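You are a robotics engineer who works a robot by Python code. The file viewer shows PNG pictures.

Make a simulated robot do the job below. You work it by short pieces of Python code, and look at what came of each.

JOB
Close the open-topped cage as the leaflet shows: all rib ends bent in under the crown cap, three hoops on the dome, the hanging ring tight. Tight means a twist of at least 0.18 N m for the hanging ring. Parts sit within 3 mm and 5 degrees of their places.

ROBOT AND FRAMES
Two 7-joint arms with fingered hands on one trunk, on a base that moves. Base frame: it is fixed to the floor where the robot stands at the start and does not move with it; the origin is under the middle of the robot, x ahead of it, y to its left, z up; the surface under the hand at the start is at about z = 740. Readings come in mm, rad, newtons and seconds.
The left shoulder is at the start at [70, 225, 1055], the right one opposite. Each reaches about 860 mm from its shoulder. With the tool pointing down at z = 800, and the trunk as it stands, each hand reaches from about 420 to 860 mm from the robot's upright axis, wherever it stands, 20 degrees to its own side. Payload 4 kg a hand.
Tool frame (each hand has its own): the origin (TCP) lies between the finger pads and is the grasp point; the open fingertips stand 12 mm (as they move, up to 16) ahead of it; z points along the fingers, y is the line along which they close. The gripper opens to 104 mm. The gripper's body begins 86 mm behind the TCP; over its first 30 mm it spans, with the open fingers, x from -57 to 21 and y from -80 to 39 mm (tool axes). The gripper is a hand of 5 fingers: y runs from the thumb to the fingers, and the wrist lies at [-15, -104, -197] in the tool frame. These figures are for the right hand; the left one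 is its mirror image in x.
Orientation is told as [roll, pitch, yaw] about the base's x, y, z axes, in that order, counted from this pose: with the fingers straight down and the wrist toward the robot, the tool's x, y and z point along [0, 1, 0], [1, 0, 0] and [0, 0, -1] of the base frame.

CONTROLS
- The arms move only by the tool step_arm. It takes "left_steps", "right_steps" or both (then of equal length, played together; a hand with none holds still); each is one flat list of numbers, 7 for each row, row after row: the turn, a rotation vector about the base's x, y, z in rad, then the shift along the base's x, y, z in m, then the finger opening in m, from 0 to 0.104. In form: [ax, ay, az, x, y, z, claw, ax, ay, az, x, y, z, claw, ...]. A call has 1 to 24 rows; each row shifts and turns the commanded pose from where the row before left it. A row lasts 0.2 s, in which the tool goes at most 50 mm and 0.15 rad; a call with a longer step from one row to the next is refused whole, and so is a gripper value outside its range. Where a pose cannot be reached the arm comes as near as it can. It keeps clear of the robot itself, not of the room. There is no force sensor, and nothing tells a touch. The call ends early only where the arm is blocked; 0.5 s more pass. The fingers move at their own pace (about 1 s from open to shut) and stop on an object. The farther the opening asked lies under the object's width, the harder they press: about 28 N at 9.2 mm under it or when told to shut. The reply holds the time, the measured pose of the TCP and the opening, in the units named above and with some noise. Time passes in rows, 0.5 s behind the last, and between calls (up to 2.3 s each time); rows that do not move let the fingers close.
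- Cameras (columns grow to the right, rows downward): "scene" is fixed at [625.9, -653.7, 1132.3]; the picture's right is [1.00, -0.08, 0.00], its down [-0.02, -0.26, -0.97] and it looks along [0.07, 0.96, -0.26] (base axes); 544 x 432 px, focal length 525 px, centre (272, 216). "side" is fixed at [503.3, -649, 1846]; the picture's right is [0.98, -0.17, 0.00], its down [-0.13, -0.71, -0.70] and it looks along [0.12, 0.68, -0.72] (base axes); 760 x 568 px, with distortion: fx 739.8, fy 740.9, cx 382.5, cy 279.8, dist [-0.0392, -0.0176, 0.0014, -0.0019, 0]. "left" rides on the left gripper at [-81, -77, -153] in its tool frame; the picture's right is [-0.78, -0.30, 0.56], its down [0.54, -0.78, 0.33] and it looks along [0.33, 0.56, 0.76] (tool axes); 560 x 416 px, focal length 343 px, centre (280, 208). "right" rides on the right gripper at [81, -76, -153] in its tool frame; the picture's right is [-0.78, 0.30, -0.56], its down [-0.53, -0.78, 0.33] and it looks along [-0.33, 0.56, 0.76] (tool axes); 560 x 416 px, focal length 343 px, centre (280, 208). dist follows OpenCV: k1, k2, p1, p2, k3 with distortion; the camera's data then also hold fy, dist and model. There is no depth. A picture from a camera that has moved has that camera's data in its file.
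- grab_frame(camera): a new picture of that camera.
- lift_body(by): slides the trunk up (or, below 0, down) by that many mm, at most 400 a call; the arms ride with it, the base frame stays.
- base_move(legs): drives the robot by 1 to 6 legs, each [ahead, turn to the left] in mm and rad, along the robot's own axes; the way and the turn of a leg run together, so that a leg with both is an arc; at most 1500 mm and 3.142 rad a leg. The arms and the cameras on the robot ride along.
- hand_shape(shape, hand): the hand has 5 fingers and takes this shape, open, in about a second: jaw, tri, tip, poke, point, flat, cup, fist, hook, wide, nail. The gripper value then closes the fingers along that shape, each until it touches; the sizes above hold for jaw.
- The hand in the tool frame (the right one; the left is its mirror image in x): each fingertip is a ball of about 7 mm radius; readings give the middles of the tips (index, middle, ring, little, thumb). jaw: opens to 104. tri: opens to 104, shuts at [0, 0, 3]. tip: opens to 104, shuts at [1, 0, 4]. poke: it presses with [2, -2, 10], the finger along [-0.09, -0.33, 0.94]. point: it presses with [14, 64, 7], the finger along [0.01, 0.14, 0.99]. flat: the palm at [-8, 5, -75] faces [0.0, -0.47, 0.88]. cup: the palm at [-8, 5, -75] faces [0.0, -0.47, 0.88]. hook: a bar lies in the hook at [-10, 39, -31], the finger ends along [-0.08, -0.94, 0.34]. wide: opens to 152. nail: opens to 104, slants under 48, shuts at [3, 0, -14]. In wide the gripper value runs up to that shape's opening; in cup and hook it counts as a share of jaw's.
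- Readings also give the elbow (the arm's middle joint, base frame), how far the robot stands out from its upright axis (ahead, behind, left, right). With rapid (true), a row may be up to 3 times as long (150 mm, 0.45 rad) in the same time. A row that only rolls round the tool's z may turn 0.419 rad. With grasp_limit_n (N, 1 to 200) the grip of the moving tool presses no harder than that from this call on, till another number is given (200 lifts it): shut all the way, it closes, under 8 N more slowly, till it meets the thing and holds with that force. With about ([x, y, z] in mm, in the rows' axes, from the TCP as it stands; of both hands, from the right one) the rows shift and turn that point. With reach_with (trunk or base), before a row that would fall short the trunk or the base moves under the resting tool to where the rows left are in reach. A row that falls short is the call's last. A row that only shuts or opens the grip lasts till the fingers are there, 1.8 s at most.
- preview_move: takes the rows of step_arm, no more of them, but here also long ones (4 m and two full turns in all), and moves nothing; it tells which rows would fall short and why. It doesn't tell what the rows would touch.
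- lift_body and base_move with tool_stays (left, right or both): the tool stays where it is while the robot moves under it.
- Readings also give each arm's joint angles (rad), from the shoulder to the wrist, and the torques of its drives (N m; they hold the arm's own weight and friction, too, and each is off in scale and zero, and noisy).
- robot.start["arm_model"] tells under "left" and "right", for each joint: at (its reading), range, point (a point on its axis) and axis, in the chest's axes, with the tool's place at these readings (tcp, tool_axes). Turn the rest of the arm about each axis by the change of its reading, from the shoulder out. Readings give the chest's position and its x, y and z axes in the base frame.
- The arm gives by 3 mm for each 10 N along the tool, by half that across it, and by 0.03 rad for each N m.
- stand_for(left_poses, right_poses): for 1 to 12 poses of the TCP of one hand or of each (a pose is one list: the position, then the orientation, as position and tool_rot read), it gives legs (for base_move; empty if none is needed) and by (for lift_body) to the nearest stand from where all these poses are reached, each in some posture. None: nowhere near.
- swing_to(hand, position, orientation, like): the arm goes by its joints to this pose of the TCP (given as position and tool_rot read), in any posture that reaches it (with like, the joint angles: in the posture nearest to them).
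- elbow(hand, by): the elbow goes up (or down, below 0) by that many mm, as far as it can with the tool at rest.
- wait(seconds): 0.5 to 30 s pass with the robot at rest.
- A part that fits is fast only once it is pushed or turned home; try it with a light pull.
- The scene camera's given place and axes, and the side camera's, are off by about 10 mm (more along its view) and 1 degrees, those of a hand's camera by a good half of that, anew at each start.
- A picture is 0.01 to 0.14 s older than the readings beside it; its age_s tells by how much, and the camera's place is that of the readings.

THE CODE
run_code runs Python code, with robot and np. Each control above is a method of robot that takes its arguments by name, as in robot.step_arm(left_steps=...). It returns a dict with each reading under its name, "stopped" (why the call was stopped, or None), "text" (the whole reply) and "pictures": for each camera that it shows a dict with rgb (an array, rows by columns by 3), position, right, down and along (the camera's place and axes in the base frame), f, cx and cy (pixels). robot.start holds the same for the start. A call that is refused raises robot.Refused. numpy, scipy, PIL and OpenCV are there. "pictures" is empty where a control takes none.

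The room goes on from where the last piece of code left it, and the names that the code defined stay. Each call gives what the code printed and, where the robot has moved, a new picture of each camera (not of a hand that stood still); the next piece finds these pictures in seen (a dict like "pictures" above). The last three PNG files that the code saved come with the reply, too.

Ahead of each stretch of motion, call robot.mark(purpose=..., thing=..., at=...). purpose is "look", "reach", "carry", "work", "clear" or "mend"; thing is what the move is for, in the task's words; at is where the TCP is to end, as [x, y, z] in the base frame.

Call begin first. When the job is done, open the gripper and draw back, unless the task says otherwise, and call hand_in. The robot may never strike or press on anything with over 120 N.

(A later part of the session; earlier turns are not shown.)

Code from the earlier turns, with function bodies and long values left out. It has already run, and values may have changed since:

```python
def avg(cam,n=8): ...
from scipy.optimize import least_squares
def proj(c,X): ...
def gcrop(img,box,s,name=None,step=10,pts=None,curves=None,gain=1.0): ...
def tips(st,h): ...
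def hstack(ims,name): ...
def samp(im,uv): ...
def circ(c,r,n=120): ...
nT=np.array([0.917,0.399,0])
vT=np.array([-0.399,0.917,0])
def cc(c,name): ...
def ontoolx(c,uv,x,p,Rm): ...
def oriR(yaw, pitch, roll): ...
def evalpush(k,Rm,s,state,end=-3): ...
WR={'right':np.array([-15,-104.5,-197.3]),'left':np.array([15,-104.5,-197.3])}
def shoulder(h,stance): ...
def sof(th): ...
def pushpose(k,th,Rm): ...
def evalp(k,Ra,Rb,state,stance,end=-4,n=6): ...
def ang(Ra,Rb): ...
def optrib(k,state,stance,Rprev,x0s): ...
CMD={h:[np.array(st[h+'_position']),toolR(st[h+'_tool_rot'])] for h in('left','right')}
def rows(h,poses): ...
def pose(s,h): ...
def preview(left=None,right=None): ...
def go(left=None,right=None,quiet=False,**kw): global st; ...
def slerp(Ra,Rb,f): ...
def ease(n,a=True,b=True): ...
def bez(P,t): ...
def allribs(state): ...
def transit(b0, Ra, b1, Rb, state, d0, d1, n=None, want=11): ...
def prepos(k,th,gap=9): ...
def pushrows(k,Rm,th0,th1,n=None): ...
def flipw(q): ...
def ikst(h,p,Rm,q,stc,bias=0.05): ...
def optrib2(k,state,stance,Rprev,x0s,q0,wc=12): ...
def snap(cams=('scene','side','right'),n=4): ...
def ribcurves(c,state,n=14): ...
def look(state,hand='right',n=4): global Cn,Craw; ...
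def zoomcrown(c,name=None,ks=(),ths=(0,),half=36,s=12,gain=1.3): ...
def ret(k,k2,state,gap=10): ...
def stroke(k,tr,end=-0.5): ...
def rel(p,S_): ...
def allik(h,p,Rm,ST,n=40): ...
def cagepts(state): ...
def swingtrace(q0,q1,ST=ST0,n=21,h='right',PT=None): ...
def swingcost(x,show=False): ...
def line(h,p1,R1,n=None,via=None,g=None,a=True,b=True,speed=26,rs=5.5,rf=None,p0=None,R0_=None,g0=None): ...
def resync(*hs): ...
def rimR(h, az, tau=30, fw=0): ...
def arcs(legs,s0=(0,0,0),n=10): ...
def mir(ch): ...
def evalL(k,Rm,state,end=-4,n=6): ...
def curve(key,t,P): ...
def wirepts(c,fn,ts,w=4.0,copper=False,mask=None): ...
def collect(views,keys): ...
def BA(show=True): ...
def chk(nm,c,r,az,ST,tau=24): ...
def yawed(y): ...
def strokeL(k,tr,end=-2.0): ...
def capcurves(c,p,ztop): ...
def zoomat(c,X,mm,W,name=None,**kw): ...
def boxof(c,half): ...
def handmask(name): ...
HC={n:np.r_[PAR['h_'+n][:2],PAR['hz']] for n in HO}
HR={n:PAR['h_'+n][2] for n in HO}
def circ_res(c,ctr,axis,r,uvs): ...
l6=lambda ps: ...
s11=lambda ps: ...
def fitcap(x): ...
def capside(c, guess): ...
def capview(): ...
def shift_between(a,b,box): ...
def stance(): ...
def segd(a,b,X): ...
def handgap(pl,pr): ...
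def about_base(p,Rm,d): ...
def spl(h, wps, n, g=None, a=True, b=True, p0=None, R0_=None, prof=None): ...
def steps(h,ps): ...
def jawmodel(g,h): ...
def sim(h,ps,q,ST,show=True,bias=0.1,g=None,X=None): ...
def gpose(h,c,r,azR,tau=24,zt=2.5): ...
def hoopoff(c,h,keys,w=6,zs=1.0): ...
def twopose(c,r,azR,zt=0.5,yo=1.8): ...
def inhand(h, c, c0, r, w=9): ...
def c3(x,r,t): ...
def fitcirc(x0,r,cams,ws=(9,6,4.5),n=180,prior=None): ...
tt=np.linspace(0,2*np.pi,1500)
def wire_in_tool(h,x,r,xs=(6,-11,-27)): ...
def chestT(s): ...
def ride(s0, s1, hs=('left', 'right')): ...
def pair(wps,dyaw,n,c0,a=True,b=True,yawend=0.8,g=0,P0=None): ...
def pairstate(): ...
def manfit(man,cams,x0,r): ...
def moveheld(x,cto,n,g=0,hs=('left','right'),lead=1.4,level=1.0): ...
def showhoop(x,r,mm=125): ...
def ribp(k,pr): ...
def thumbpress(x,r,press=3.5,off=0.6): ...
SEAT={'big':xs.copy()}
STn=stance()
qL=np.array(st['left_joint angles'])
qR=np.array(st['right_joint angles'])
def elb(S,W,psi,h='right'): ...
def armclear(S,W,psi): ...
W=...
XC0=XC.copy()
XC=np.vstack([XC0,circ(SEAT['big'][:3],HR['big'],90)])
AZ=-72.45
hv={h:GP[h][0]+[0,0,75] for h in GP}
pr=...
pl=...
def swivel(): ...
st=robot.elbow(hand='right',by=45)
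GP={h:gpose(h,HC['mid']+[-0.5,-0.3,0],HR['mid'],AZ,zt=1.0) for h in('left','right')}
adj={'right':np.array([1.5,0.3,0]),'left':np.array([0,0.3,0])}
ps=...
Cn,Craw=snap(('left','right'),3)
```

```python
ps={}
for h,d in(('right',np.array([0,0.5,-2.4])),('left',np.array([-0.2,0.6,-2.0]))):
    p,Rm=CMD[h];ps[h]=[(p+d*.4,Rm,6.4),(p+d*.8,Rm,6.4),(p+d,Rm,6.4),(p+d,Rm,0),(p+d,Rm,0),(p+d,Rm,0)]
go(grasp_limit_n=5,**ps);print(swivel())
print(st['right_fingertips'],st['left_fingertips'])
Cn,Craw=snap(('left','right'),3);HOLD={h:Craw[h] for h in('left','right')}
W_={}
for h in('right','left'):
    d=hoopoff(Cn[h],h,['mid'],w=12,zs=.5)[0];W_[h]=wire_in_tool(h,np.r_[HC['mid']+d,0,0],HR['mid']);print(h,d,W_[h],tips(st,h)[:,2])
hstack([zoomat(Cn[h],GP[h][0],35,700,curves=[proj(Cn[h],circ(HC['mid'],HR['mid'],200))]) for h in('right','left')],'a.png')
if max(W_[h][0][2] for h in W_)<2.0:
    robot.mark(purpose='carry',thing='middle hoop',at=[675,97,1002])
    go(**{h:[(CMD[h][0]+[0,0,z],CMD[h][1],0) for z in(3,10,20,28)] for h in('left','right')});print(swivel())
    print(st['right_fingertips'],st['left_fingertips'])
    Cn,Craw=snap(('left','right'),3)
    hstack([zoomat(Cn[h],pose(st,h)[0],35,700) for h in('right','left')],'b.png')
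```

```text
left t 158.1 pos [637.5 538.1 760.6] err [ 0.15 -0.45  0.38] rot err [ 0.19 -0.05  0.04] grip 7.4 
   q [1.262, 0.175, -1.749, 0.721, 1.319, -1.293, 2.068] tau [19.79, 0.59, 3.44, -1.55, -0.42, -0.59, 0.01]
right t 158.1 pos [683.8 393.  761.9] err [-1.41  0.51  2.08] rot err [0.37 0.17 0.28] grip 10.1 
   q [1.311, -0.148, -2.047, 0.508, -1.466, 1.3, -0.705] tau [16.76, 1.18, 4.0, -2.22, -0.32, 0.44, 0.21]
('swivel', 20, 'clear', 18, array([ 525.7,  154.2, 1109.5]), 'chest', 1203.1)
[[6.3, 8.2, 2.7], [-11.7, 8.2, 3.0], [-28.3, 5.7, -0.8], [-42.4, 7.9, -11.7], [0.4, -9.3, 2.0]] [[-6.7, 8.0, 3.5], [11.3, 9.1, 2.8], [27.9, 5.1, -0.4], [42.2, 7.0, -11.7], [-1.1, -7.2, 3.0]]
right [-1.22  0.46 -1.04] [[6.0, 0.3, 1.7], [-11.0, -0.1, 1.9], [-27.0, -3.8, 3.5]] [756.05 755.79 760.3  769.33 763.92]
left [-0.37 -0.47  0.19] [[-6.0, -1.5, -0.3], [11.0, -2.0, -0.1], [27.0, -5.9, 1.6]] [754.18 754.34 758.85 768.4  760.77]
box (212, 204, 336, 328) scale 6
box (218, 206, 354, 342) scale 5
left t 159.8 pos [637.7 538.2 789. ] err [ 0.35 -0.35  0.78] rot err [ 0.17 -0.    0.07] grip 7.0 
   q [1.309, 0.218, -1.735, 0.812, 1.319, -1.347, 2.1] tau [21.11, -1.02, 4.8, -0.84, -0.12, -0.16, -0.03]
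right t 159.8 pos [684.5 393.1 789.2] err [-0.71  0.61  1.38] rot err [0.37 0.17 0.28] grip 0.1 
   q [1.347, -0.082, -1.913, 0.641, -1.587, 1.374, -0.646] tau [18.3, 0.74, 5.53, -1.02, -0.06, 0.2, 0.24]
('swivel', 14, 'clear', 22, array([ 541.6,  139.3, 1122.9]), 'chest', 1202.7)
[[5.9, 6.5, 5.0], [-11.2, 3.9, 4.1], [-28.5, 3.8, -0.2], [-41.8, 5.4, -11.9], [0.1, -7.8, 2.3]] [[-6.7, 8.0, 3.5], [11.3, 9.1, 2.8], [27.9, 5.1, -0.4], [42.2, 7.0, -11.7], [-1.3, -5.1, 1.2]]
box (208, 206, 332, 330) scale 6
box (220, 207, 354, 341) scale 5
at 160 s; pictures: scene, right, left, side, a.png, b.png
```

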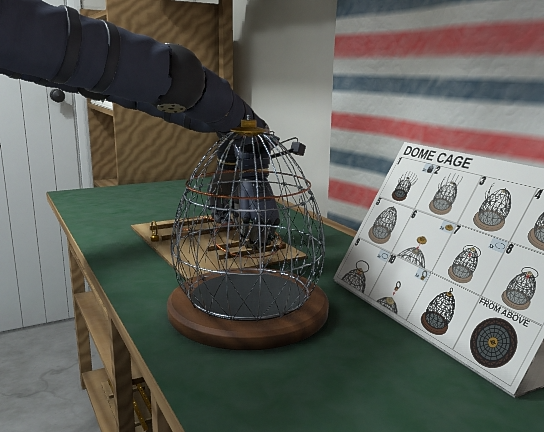

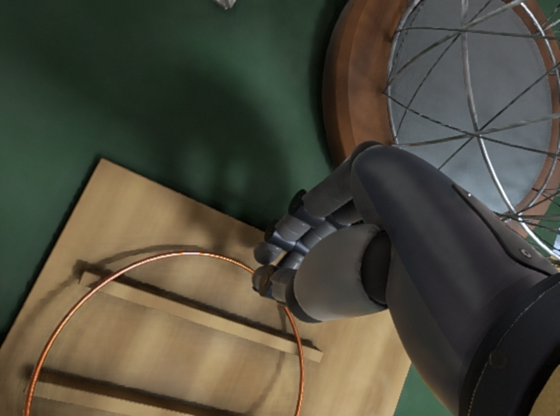

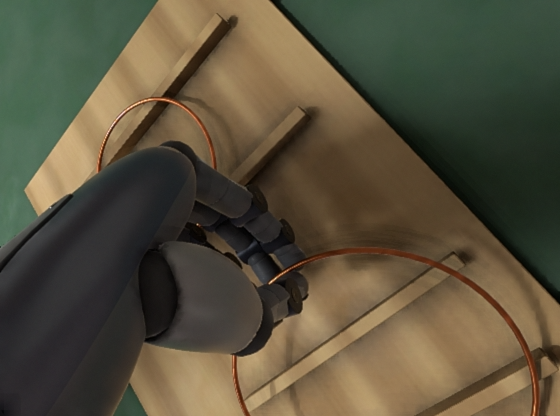

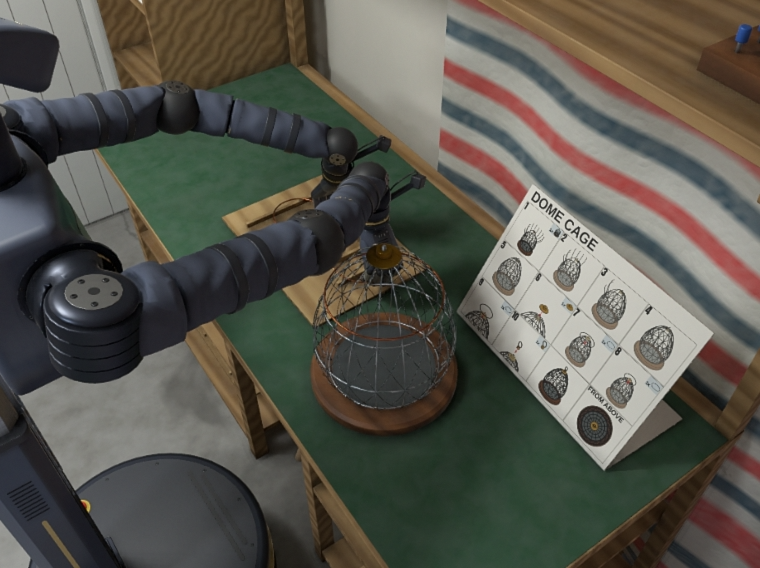

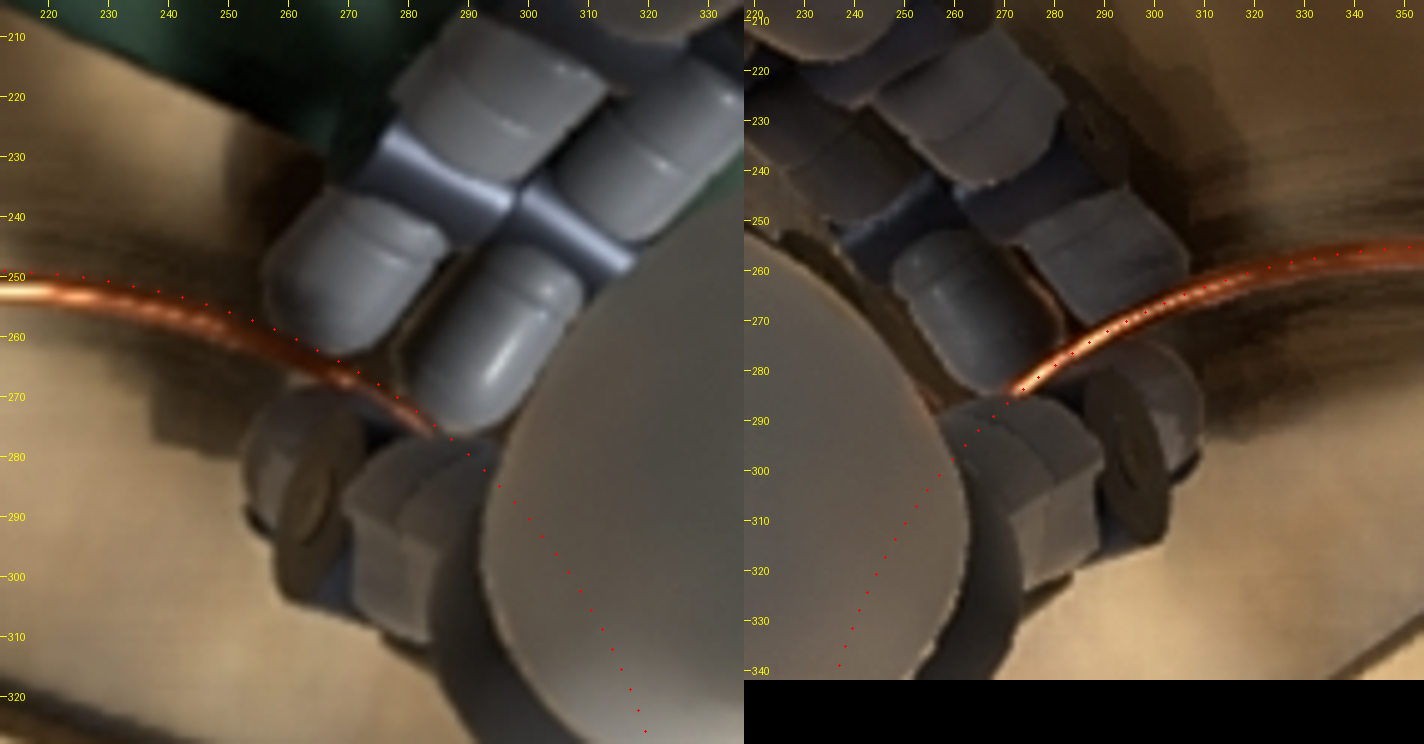

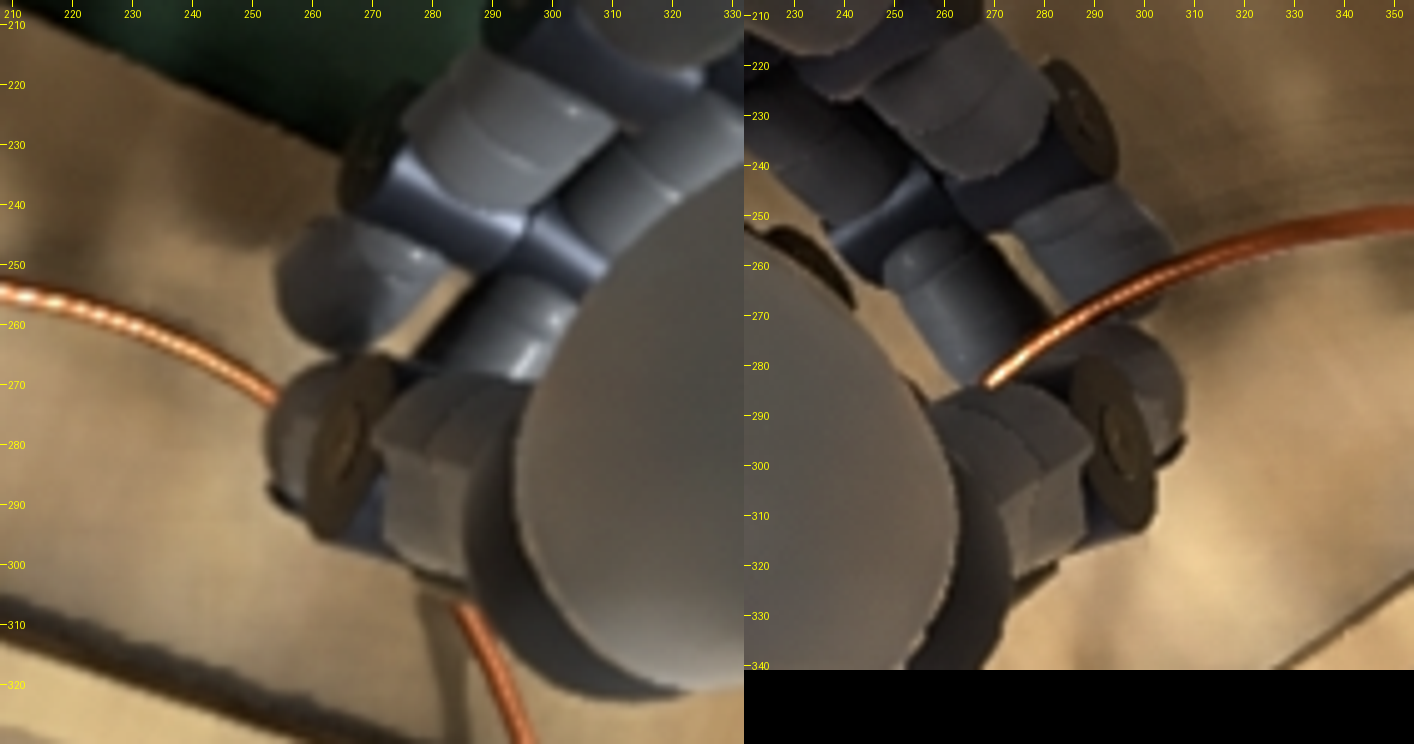

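```python
robot.mark(purpose='mend',thing='middle hoop',at=[684,393,759])
st=robot.elbow(hand='right',by=45);print(swivel())
pl=[(CMD['left'][0]+[0,0,-28*f],CMD['left'][1],0) for f in ease(5)]
pr=[(CMD['right'][0]+np.array([0,0,-16])*f+GP['right'][2]*2.5*f,CMD['right'][1],12) for f in ease(5)]
go(left=pl,right=pr);print(swivel());print(st['right_fingertips'],st['left_fingertips'])
Cn,Craw=snap(('left','right'),3)
for h in('right','left'):
    d=hoopoff(Cn[h],h,['mid'],w=12,zs=.5)[0];print(h,d,wire_in_tool(h,np.r_[HC['mid']+d,0,0],HR['mid']),tips(st,h)[:,2])
hstack([zoomat(Cn[h],GP[h][0],35,700,curves=[proj(Cn[h],circ(HC['mid'],HR['mid'],200))]) for h in('right','left')],'a.png')
```

```text
('swivel', 47, 'clear', 48, array([ 531.4,  163.1, 1163.1]), 'chest', 1203.6)
left t 162.5 pos [637.5 536.9 760.7] err [ 0.15 -1.65  0.48] rot err [ 0.19 -0.05  0.04] grip 6.1 
   q [1.265, 0.173, -1.772, 0.719, 1.337, -1.283, 2.07] tau [20.7, -0.21, 4.13, -0.34, -0.24, -0.21, 0.07]
right t 162.5 pos [685.9 389.8 773.3] err [-0.06 -0.3   1.48] rot err [0.32 0.16 0.17] grip 11.7 
   q [1.417, -0.171, -2.354, 0.578, -1.138, 1.215, -0.703] tau [18.3, 0.28, 4.2, -3.18, -0.08, 0.08, 0.24]
('swivel', 42, 'clear', 33, array([ 526.5,  160.2, 1141.3]), 'chest', 1203.5)
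[[5.6, 13.0, 3.9], [-10.9, 12.0, 3.8], [-28.2, 14.3, -0.4], [-43.0, 16.2, -12.5], [0.1, -13.4, 3.2]] [[-6.1, 7.6, 2.4], [11.3, 8.7, 2.8], [27.9, 5.1, -0.4], [42.2, 6.8, -11.8], [-1.5, -5.5, 0.7]]
right [0.53 3.62 0.07] [[6.0, -1.0, 13.5], [-11.1, -1.7, 13.9], [-27.1, -5.6, 15.7]] [764.38 764.9  767.79 778.05 775.91]
left [ 1.65  0.25 -0.2 ] [[-6.0, -0.1, -0.4], [11.0, -1.1, 0.0], [27.0, -5.4, 1.9]] [755.44 754.6  758.95 768.67 762.29]
box (207, 209, 323, 325) scale 6
box (220, 208, 356, 344) scale 5
at 162 s; pictures: scene, right, left, side, a.png
```

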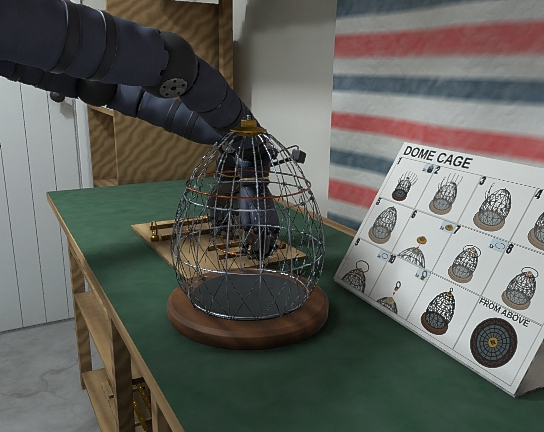

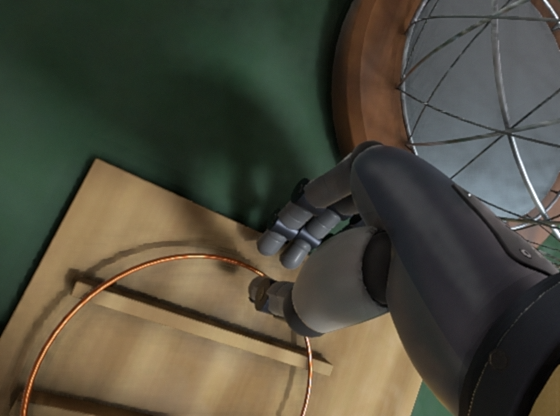

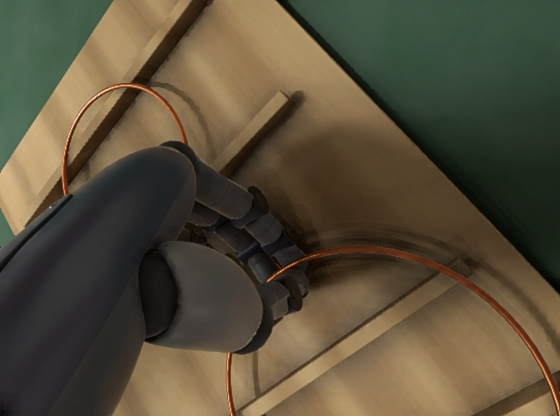

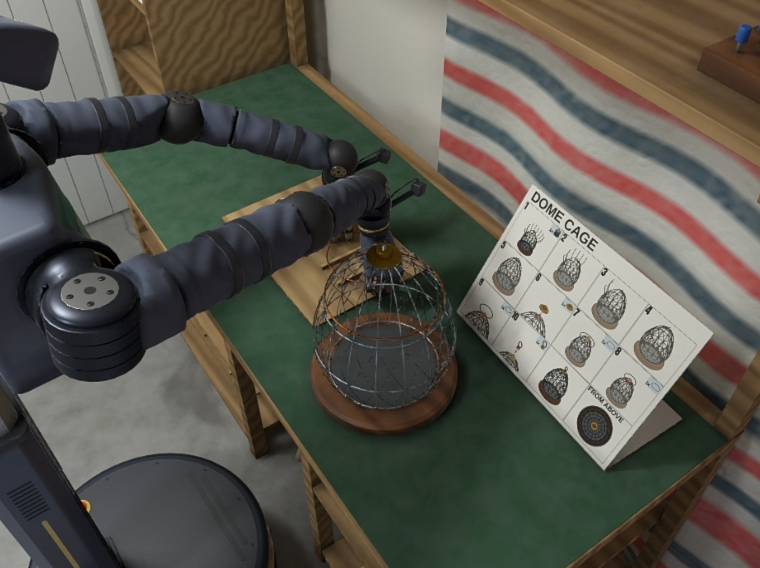

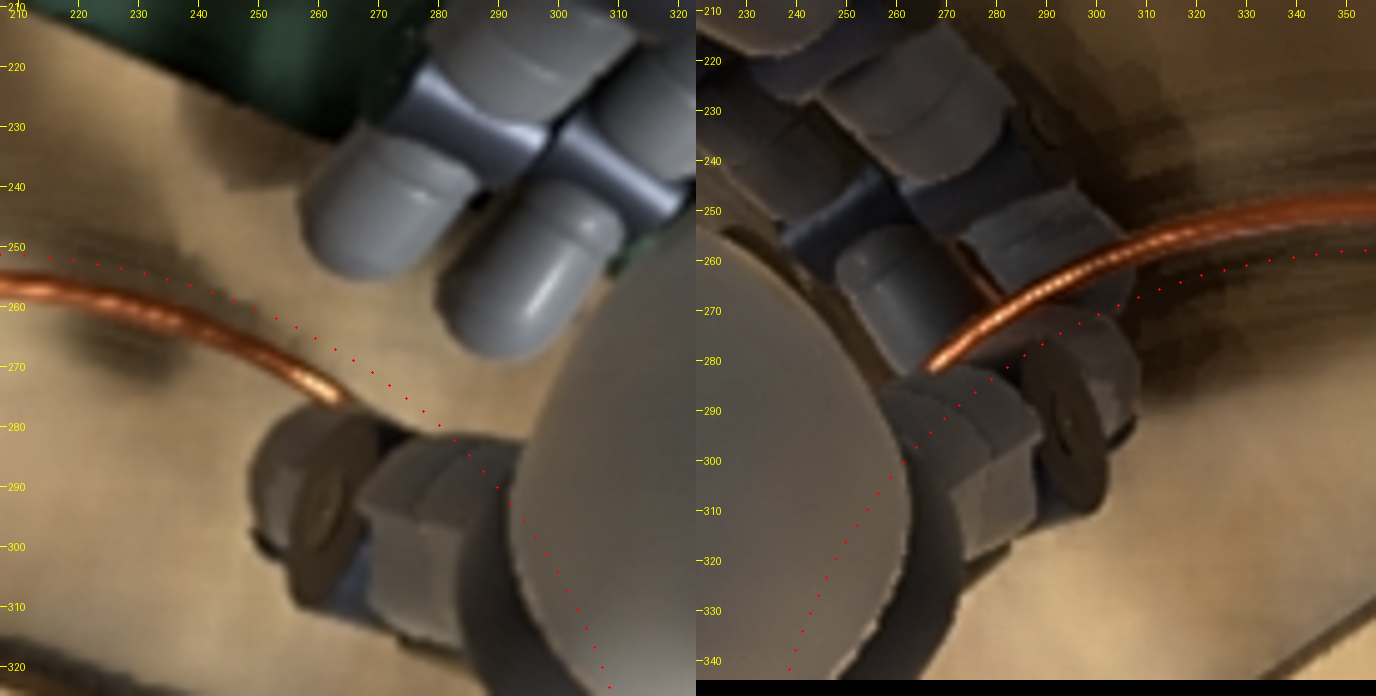

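```python
def ridge(c,nm,x,r,w=12,n=90):
    # strongest copper line across the predicted circle
    t=np.linspace(0,2*np.pi,n,endpoint=False);uv=proj(c,c3(x,r,t));tg=proj(c,c3(x,r,t+1e-3))-uv;tg/=np.linalg.norm(tg,axis=1)[:,None];nr=np.stack([-tg[:,1],tg[:,0]],1)
    img=c['rgb'].astype(float);red=(img[...,0]-img[...,1]*1.22)/(img.sum(2)/3+40);off=np.linspace(-w,w,int(w*8)+1);H_,W_=red.shape;o=[];mk=handmask(nm)
    for i in range(n):
        if not(w<uv[i,0]<W_-w and w<uv[i,1]<H_-w):continue
        if mk is not None and mk(uv[i]):continue
        pr=np.mean([samp(red,uv[i]+tg[i]*a+off[:,None]*nr[i]) for a in(-1,0,1)],0);pr=pr-np.median(pr)
        if pr.max()<0.1:continue
        ww=np.maximum(0,pr-0.35*pr.max());m=(ww*off).sum()/ww.sum();sd=np.sqrt((ww*(off-m)**2).sum()/ww.sum())
        if sd>2.6:continue
        o.append((t[i],*(uv[i]+m*nr[i]),*nr[i]))
    return np.array(o).reshape(-1,5)
def fit2(x0,r,cams,ws=(14,7),extra=None,quiet=False):
    x=np.array(x0,float)
    for w in ws:
        ob=[(nm,c,ridge(c,nm,x,r,w if nm in('left','right') else min(w,3.5),180)) for nm,c in cams.items()];ob=[o for o in ob if len(o[2])];xp=x.copy()
        s=least_squares(lambda x:np.concatenate([((proj(c,c3(x,r,o[:,0]))-o[:,1:3])*o[:,3:5]).sum(1)/(1.0 if nm in('left','right') else .4) for nm,c,o in ob]+[(x-xp)/np.array([10,10,10,.1,.1])]+([extra(x)] if extra else [])),x,loss='soft_l1');x=s.x
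    if not quiet:print('fit',x[:3].round(1),np.degrees(x[3:]).round(2),[(nm,len(o)) for nm,c,o in ob],'rms',(np.sqrt(np.mean(s.fun**2))).round(2))
    return x
def onbatten(x):
    W=c3(x,HR['mid'],tt);v=(W-HC['mid'])[:,:2]@vT[:2];u=(W-HC['mid'])[:,:2]@nT[:2]
    z=[W[m][np.abs(v[m]+28).argmin(),2] for m in(u>0,u<0)];return np.array([(min(z)-761.0)/0.1])
xm=fit2(np.r_[HC['mid']+[0,3,0],0,0],HR['mid'],Cn);print([wire_in_tool(h,xm,HR['mid']) for h in('right','left')])
xm2=fit2(xm,HR['mid'],Cn,extra=onbatten);print([wire_in_tool(h,xm2,HR['mid']) for h in('right','left')]);W=c3(xm2,HR['mid'],tt);print(W[W[:,2].argmin()],W[W[:,2].argmax()])
hstack([gcrop(Cn[h]['rgb'],(0,180,400,416) if h=='right' else (160,180,560,416),2.3,None,step=20,curves=[proj(Cn[h],c3(xm2,HR['mid'],tt[::12]))]) for h in('right','left')],'b.png')
```

```text
fit [661.5 470.  754.3] [ 5.85 -4.04] [('left', 51), ('right', 57)] rms 0.67
[[[6.1, 2.8, 25.5], [-10.9, 2.6, 27.3], [-27.0, -1.1, 30.4]], [[-6.0, 4.5, -1.6], [10.9, 4.2, 0.4], [27.0, 0.7, 4.0]]]
Traceback (most recent call last):
  File "code112", line 25, in <module>
    xm2=fit2(xm,HR['mid'],Cn,extra=onbatten);print([wire_in_tool(h,xm2,HR['mid']) for h in('right','left')]);W=c3(xm2,HR['mid'],tt);print(W[W[:,2].argmin()],W[W[:,2].argmax()])
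  File "code112", line 18, in fit2
    s=least_squares(lambda x:np.concatenate([((proj(c,c3(x,r,o[:,0]))-o[:,1:3])*o[:,3:5]).sum(1)/(1.0 if nm in('left','right') else .4) for nm,c,o in ob]+[(x-xp)/np.array([10,10,10,.1,.1])]+([extra(x)] if extra else [])),x,loss='soft_l1');x=s.x
ValueError: Residuals are not finite in the initial point.
at 162 s; pictures: none, as the robot has not moved
```

```python
def xfrom(y):
    rv=nT[:2]*y[2];dv=(np.array(y[:2])-HC['mid'][:2])@vT[:2]+25
    return np.r_[y[0],y[1],761.0+dv*np.tan(y[2]),rv]
ob=[(h,Cn[h],ridge(Cn[h],h,xm,HR['mid'],7,180)) for h in('left','right')];ob=[(h,c,o[np.isfinite(o).all(1)]) for h,c,o in ob]
def rs(y):
    x=xfrom(y);return np.concatenate([((proj(c,c3(x,HR['mid'],o[:,0]))+0-o[:,1:3])*o[:,3:5]).sum(1) if False else ((proj(c,c3(x,HR['mid'],o[:,0])+y[3+3*i:6+3*i])-o[:,1:3])*o[:,3:5]).sum(1) for i,(h,c,o) in enumerate(ob)]+[y[3:]/0.25])
s=least_squares(rs,np.r_[661,468,0.02,np.zeros(6)],loss='soft_l1');xm2=xfrom(s.x);print(s.x.round(3),xm2,np.sqrt(np.mean(s.fun**2)))
print([wire_in_tool(h,xm2,HR['mid']) for h in('right','left')]);W=c3(xm2,HR['mid'],tt);print(W[W[:,2].argmin()],W[W[:,2].argmax()])
hstack([gcrop(Cn[h]['rgb'],(0,180,400,416) if h=='right' else (160,180,560,416),2.3,None,step=20,curves=[proj(Cn[h],c3(xm2,HR['mid'],tt[::12]))]) for h in('right','left')],'b.png')
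```

```text
[661.39 469.44   0.02  -0.48   0.14   0.07   0.48  -0.14  -0.09] [661.39 469.44 761.63   0.02   0.01] 0.46824600489653695
[[[6.0, -1.2, 15.2], [-11.1, -1.9, 15.5], [-27.1, -6.0, 17.2]], [[-6.1, 3.1, -4.2], [11.0, 2.1, -3.8], [27.0, -2.2, -1.8]]]
[691.71 399.62 759.98] [630.92 539.2  763.28]
at 162 s; pictures: b.png
```

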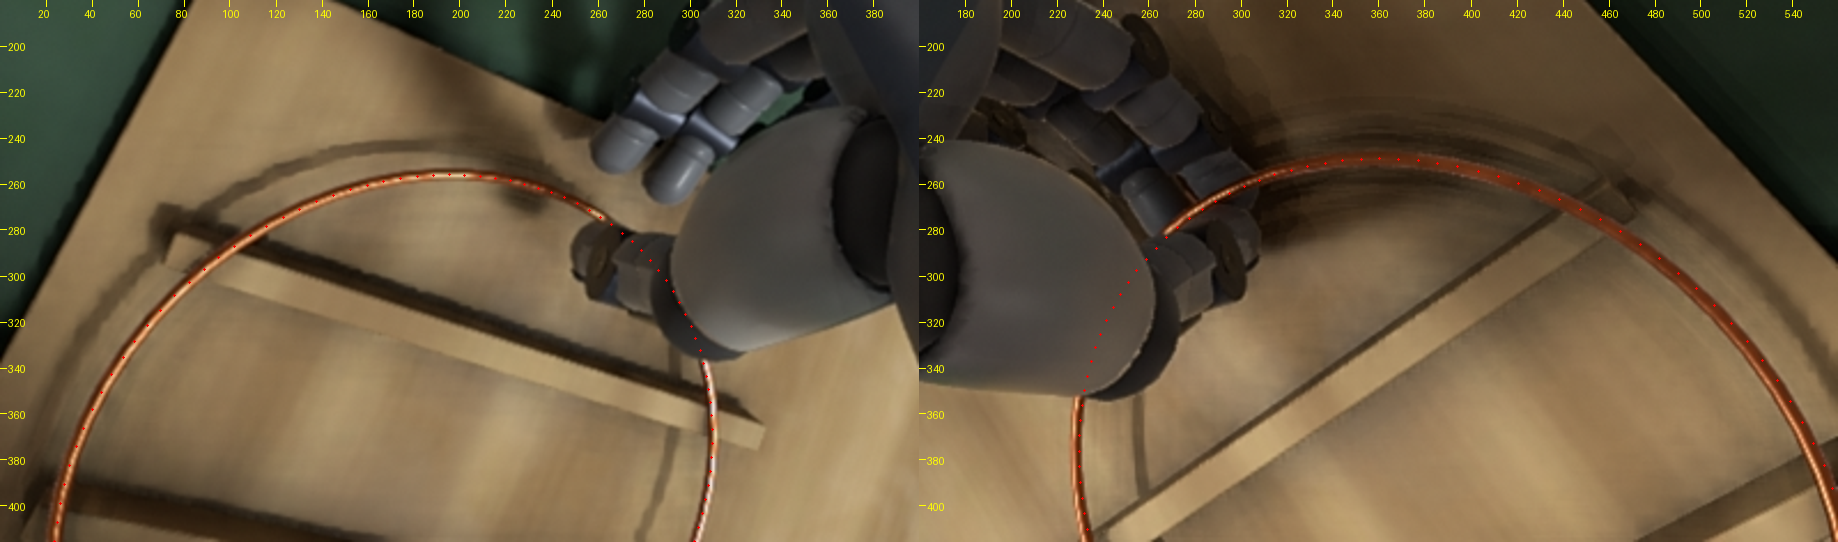

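```python
p,Rm=CMD['right'];o=GP['right'][2];Z=np.array([0,0,1.])
pr=[(p-o*2.0-Z*4,Rm,12),(p-o*5.0-Z*8.5,Rm,12),(p-o*8-Z*10.8,Rm,12),(p-o*9.3-Z*12.3,Rm,6.4),(p-o*9.5-Z*13.2,Rm,0),(p-o*9.5-Z*13.2,Rm,0)]
go(right=pr,grasp_limit_n=7);print(swivel());print(st['right_fingertips'],st['left_fingertips'],st['left_grip_width'],st['left_position'])
Cn,Craw=snap(('left','right'),3);print(tips(st,'right')[:,2])
hstack([zoomat(Cn[h],pose(st,h)[0],35,700,curves=[proj(Cn[h],c3(xm2,HR['mid'],tt[::8]))]) for h in('right','left')],'a.png')
```

```text
right t 164.3 pos [683.1 398.7 761.3] err [-0.   -0.46  2.68] rot err [0.35 0.06 0.  ] grip 7.2 
   q [1.328, -0.208, -2.22, 0.442, -1.281, 1.267, -0.738] tau [15.37, -1.19, 4.1, -2.38, 0.12, -0.05, 0.11]
('swivel', 30, 'clear', 29, array([ 512.5,  168.8, 1112.8]), 'chest', 1204.1)
[[6.0, 8.2, 2.8], [-10.2, 9.7, 1.4], [-28.0, 6.3, -0.5], [-43.3, 7.4, -11.8], [0.7, -5.7, 1.2]] [[-5.7, 5.4, 3.6], [11.0, 5.5, 2.9], [27.7, 2.9, -0.1], [43.0, 4.0, -11.9], [0.2, -4.2, 1.8]] 0.0 [637.6, 536.5, 761.1]
[755.37 756.02 759.13 768.96 762.56]
box (208, 206, 332, 330) scale 6
box (221, 207, 357, 343) scale 5
at 164 s; pictures: scene, right, left, side, a.png
```

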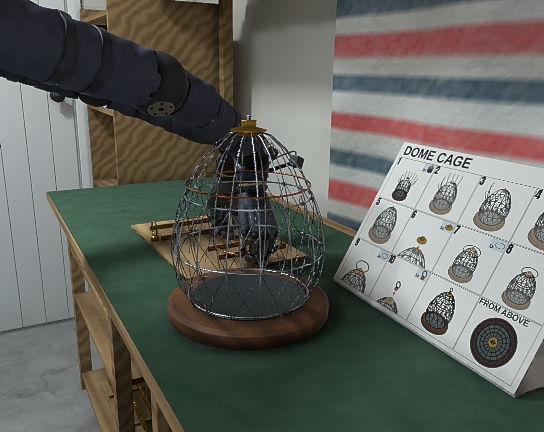

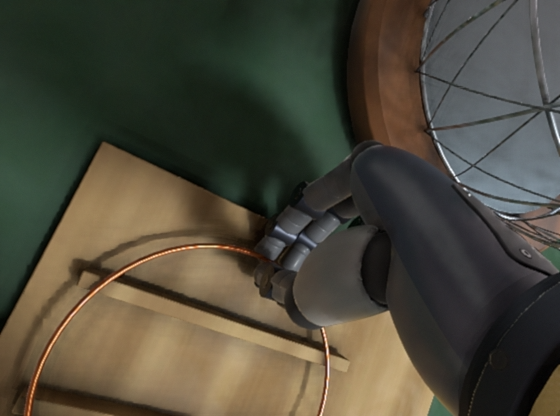

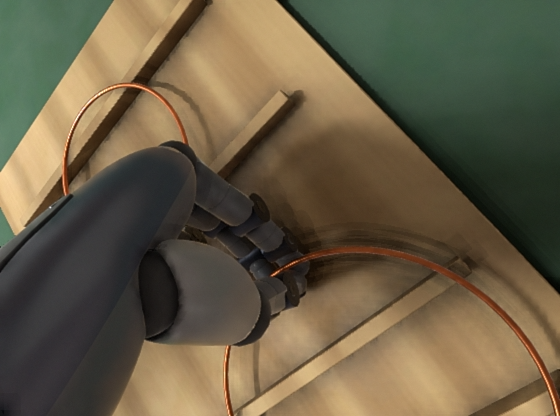

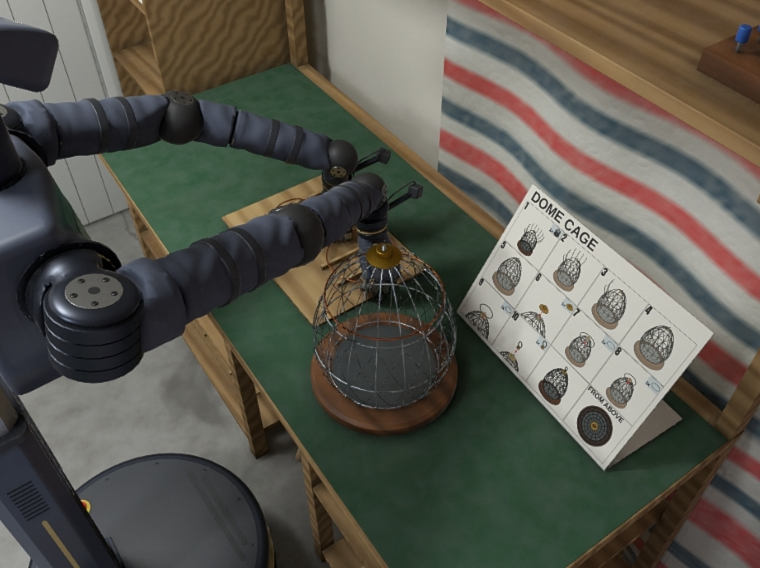

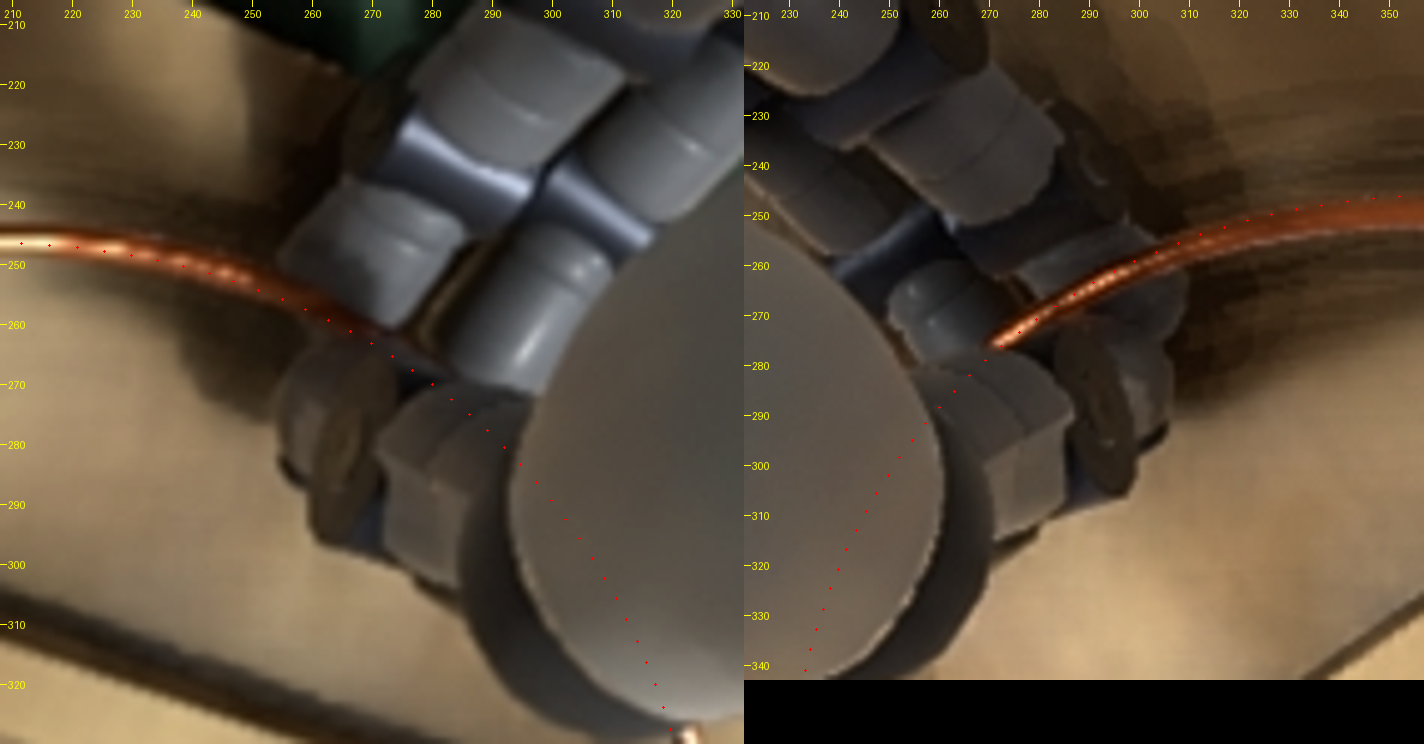

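```python
robot.mark(purpose='carry',thing='middle hoop',at=[675,97,1002])
ps={h:[(CMD[h][0]+[0,0,z]-GP[h][2]*0.6,CMD[h][1],0) for z in((2,6,11) if h=='right' else (0.5,4,9))] for h in('left','right')}
go(**ps);print(swivel());print(st['right_fingertips'],st['left_fingertips'])
Cn,Craw=snap(('left','right'),3)
hstack([zoomat(Cn[h],pose(st,h)[0],35,700,curves=[proj(Cn[h],c3(xm2+[0,0,9,0,0],HR['mid'],tt[::8]))]) for h in('right','left')],'a.png')
```

```text
left t 165.3 pos [637.7 537.3 769.6] err [ 0.17 -0.68  0.38] rot err [ 0.19 -0.05  0.1 ] grip 0.0 
   q [1.281, 0.187, -1.766, 0.749, 1.337, -1.299, 2.082] tau [20.91, -1.01, 4.25, -0.79, -0.18, -0.24, -0.02]
right t 165.3 pos [682.4 400.3 771.1] err [-0.52  0.57  1.48] rot err [0.32 0.16 0.17] grip 6.8 
   q [1.326, -0.169, -2.066, 0.497, -1.438, 1.311, -0.705] tau [18.21, 0.42, 4.51, -1.84, -0.03, 0.17, 0.21]
('swivel', 22, 'clear', 29, array([ 520.3,  160.5, 1115.7]), 'chest', 1203.2)
[[6.0, 8.2, 2.8], [-11.6, 9.8, 2.7], [-28.0, 6.3, -0.5], [-43.3, 7.4, -11.8], [1.4, -4.3, 1.0]] [[-5.7, 5.4, 3.6], [11.0, 5.5, 2.9], [28.3, 2.6, -0.5], [43.6, 6.0, -11.6], [-0.1, -2.7, 2.0]]
box (208, 202, 332, 326) scale 6
box (222, 209, 356, 343) scale 5
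at 165 s; pictures: scene, right, left, side, a.png
```

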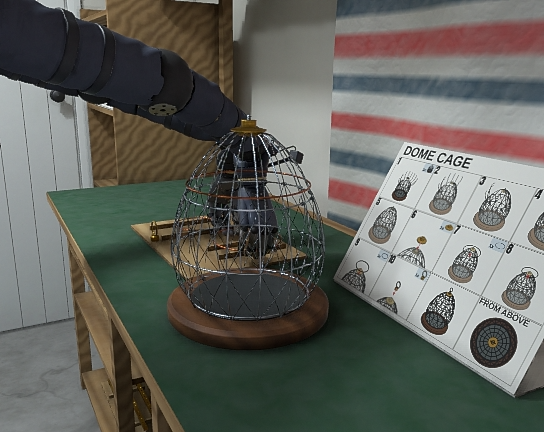

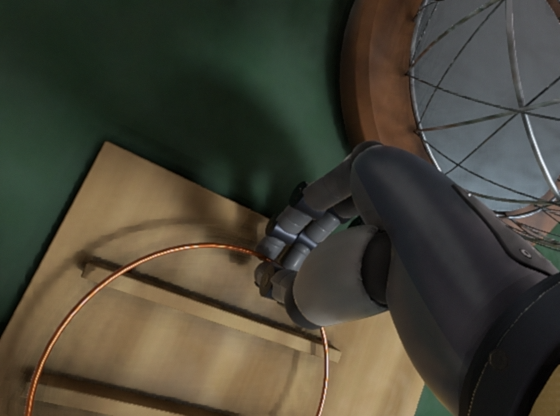

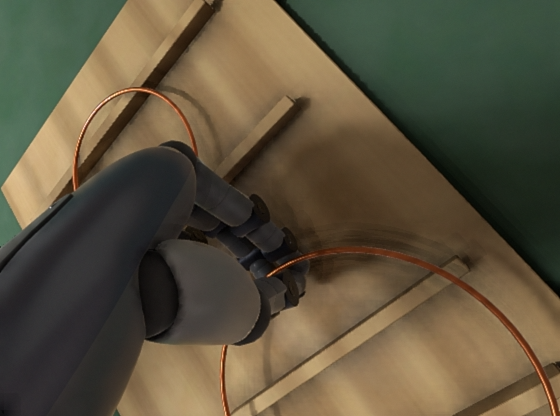

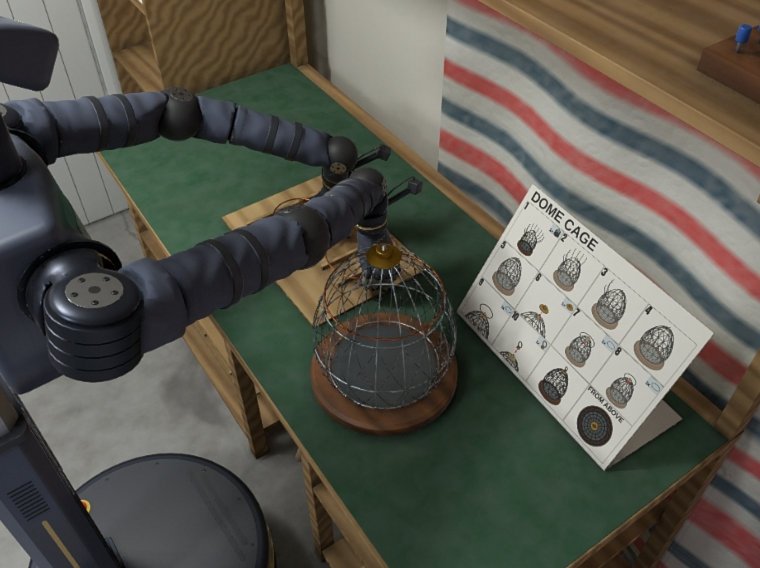

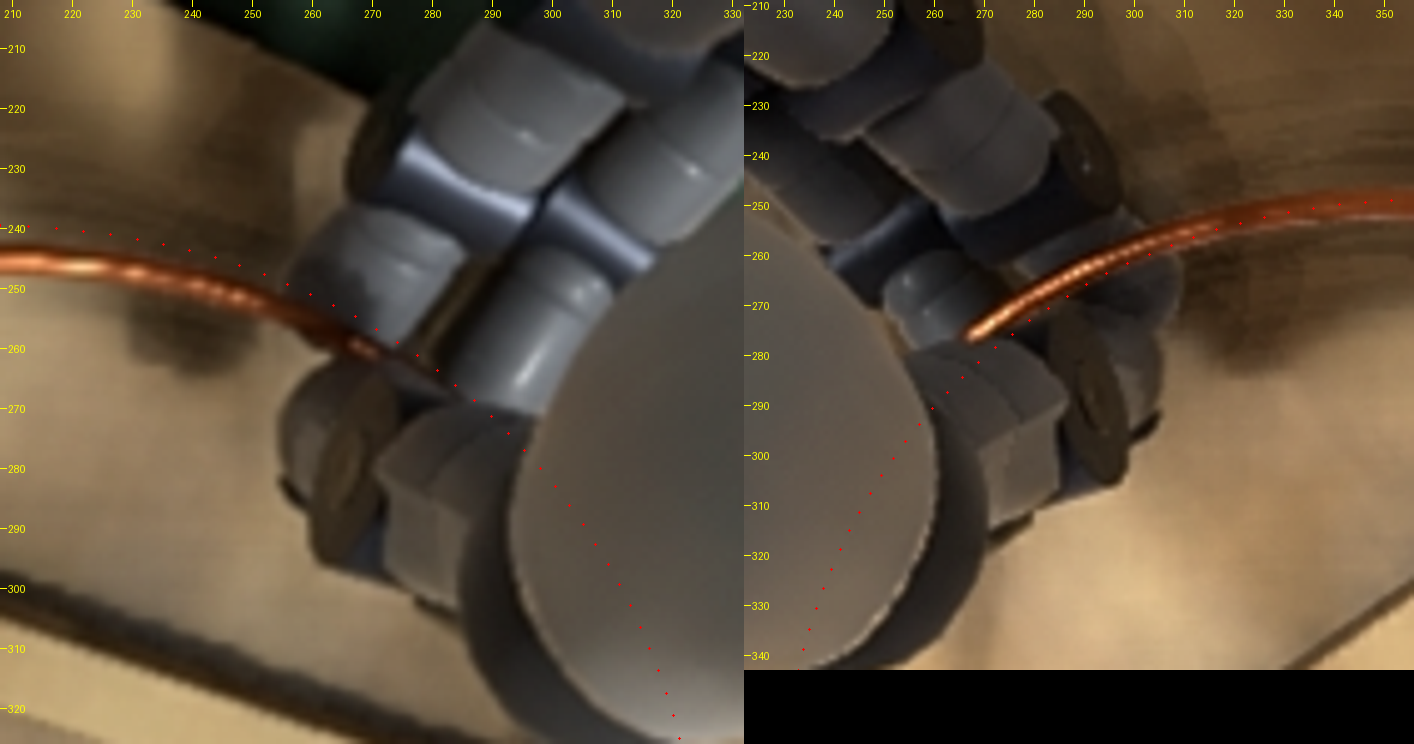

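```python
A0=Craw['right']['rgb'].copy();c0_=Cn['right']
xh=xm2+[0,1.5,9.5,0,0]
r0=ridge(c0_,'right',xh,HR['mid'],10,180)
st=robot.wait(seconds=3);print(st['right_fingertips'],st['right_grip_width'],st['left_fingertips'])
Cn,Craw=snap(('left','right'),3);c1_=dict(c0_);c1_['rgb']=Cn['right']['rgb']
r1=ridge(c1_,'right',xh,HR['mid'],10,180)
d0={round(a[0],3):a for a in r0}
print([(int(a[1]),round(float((a[1:3]-d0[round(a[0],3)][1:3])@a[3:5]),2)) for a in r1 if round(a[0],3) in d0][::3])
hstack([gcrop(A0,(235,225,315,305),9,gain=1.8),gcrop(Craw['right']['rgb'],(235,225,315,305),9,gain=1.8)],'a.png')
```

```text
[[6.0, 8.2, 2.8], [-11.4, 9.2, 3.6], [-28.0, 6.3, -0.5], [-43.3, 7.4, -11.8], [1.4, -4.3, 1.0]] 6.2 [[-5.7, 5.4, 3.6], [11.0, 5.5, 2.9], [27.9, 3.2, -0.1], [43.6, 6.0, -11.6], [-0.1, -2.7, 2.0]]
[(97, -0.92), (83, -0.91), (71, -0.82), (59, -0.68), (49, -0.68), (41, -0.54), (36, -0.47), (31, -0.47), (244, -0.69), (231, -0.77), (217, -1.1), (203, -0.62), (188, -1.11), (173, -0.83), (157, -1.0), (142, -0.88), (127, 0.38), (111, -0.93)]
at 168 s; pictures: scene, side, a.png
```

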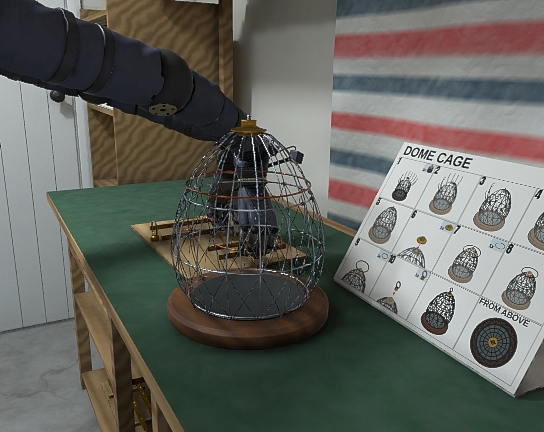

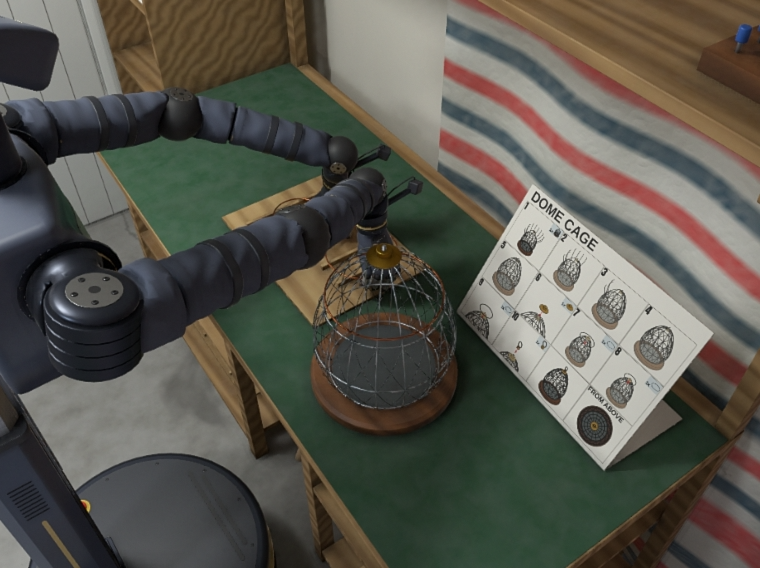

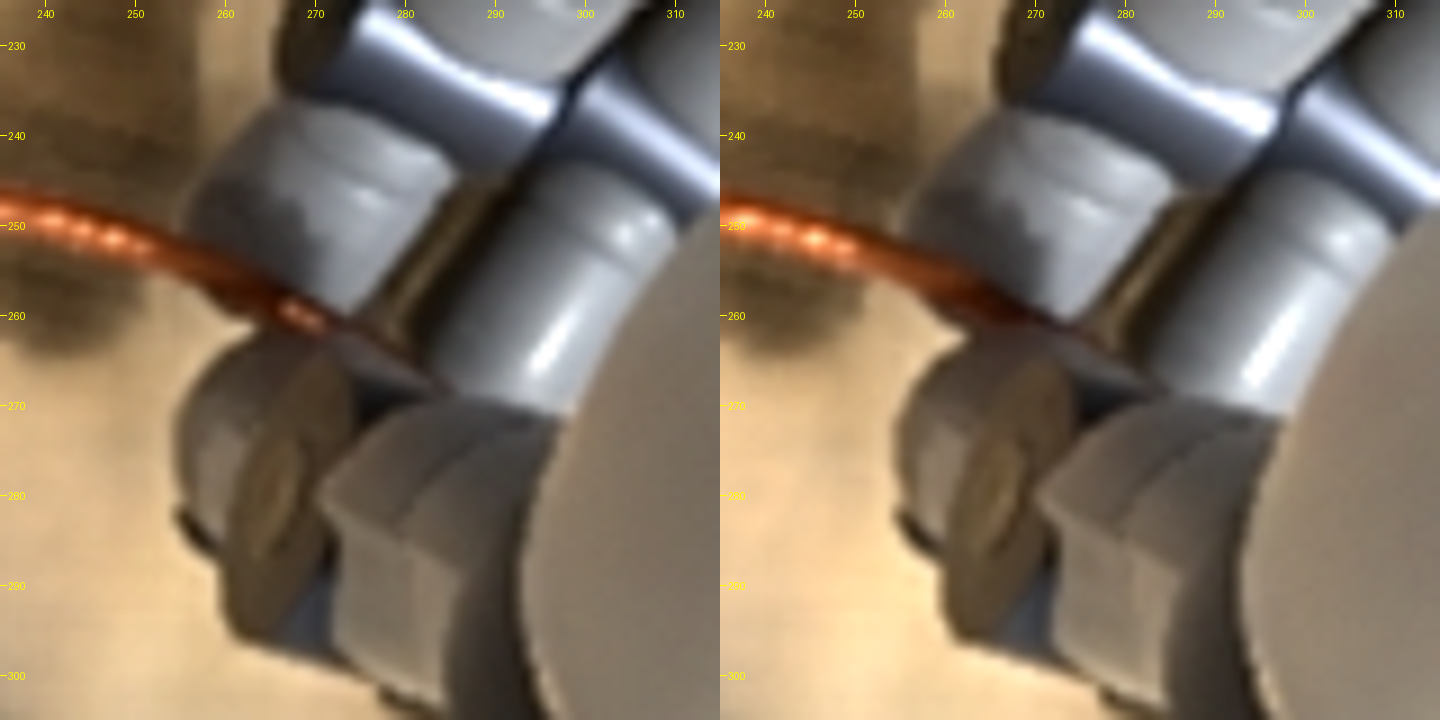

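```python
def wirepos(h='right'):
    c=cc(avg(h,3),h);img=c['rgb'].astype(float);red=(img[...,0]-img[...,1]*1.22)/(img.sum(2)/3+40);o=[]
    for x in((120,180,215,240) if h=='right' else (440,380,340,315)):
        pr=red[230:300,x-1:x+2].mean(1);pr=pr-np.median(pr);w=np.maximum(0,pr-.35*pr.max());o.append(round(230+(w*np.arange(70)).sum()/w.sum(),2))
    return o,c
w0,ca=wirepos();print(w0,wirepos('left')[0])
go(**{h:[(CMD[h][0]-GP[h][2]*d,CMD[h][1],0) for d in(1.2,2.0)] for h in('left','right')})
w1,cb_=wirepos();print(w1,wirepos('left')[0],st['right_fingertips'],st['left_fingertips'])
st=robot.wait(seconds=2);w2,cc_=wirepos();print(w2,wirepos('left')[0],st['right_fingertips'],st['right_grip_width'],st['left_fingertips'])
hstack([gcrop(c['rgb'],(235,225,315,305),7,gain=1.8) for c in(ca,cb_,cc_)],'a.png')
```

```text
[np.float64(270.39), np.float64(247.13), np.float64(244.4), np.float64(249.0)] [np.float64(271.48), np.float64(251.32), np.float64(249.08), np.float64(252.82)]
left t 169.2 pos [638.6 535.8 767.9] err [ 0.47 -0.27 -1.32] rot err [ 0.19 -0.05  0.04] grip 0.0 
   q [1.283, 0.183, -1.766, 0.749, 1.337, -1.302, 2.084] tau [20.68, -0.71, 4.58, -0.62, -0.14, -0.1, -0.02]
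right t 169.2 pos [680.7 402.  771.3] err [-1.62  0.36  1.68] rot err [0.37 0.17 0.17] grip 6.2 
   q [1.314, -0.168, -2.002, 0.49, -1.501, 1.332, -0.705] tau [17.87, -0.35, 4.6, -2.17, -0.08, 0.0, 0.21]
[np.float64(272.23), np.float64(248.39), np.float64(244.59), np.float64(249.18)] [np.float64(270.78), np.float64(247.9), np.float64(243.89), np.float64(246.44)] [[6.0, 8.2, 2.8], [-11.4, 9.2, 3.6], [-28.0, 6.3, -0.5], [-43.3, 7.4, -11.8], [1.4, -4.3, 1.0]] [[-5.7, 5.4, 3.6], [11.0, 5.5, 2.9], [28.2, 1.9, -1.8], [43.1, 5.0, -12.2], [-0.1, -2.7, 2.0]]
[np.float64(273.32), np.float64(249.33), np.float64(245.19), np.float64(249.61)] [np.float64(271.2), np.float64(248.11), np.float64(243.68), np.float64(245.97)] [[6.0, 8.2, 2.8], [-11.4, 9.2, 3.6], [-28.1, 4.9, -0.3], [-43.3, 7.6, -11.6], [1.4, -4.3, 1.0]] 5.7 [[-5.7, 5.4, 3.6], [11.0, 5.5, 2.9], [28.0, 3.6, 0.7], [42.6, 6.2, -11.8], [-0.1, -2.7, 2.0]]
at 171 s; pictures: scene, side, a.png
```

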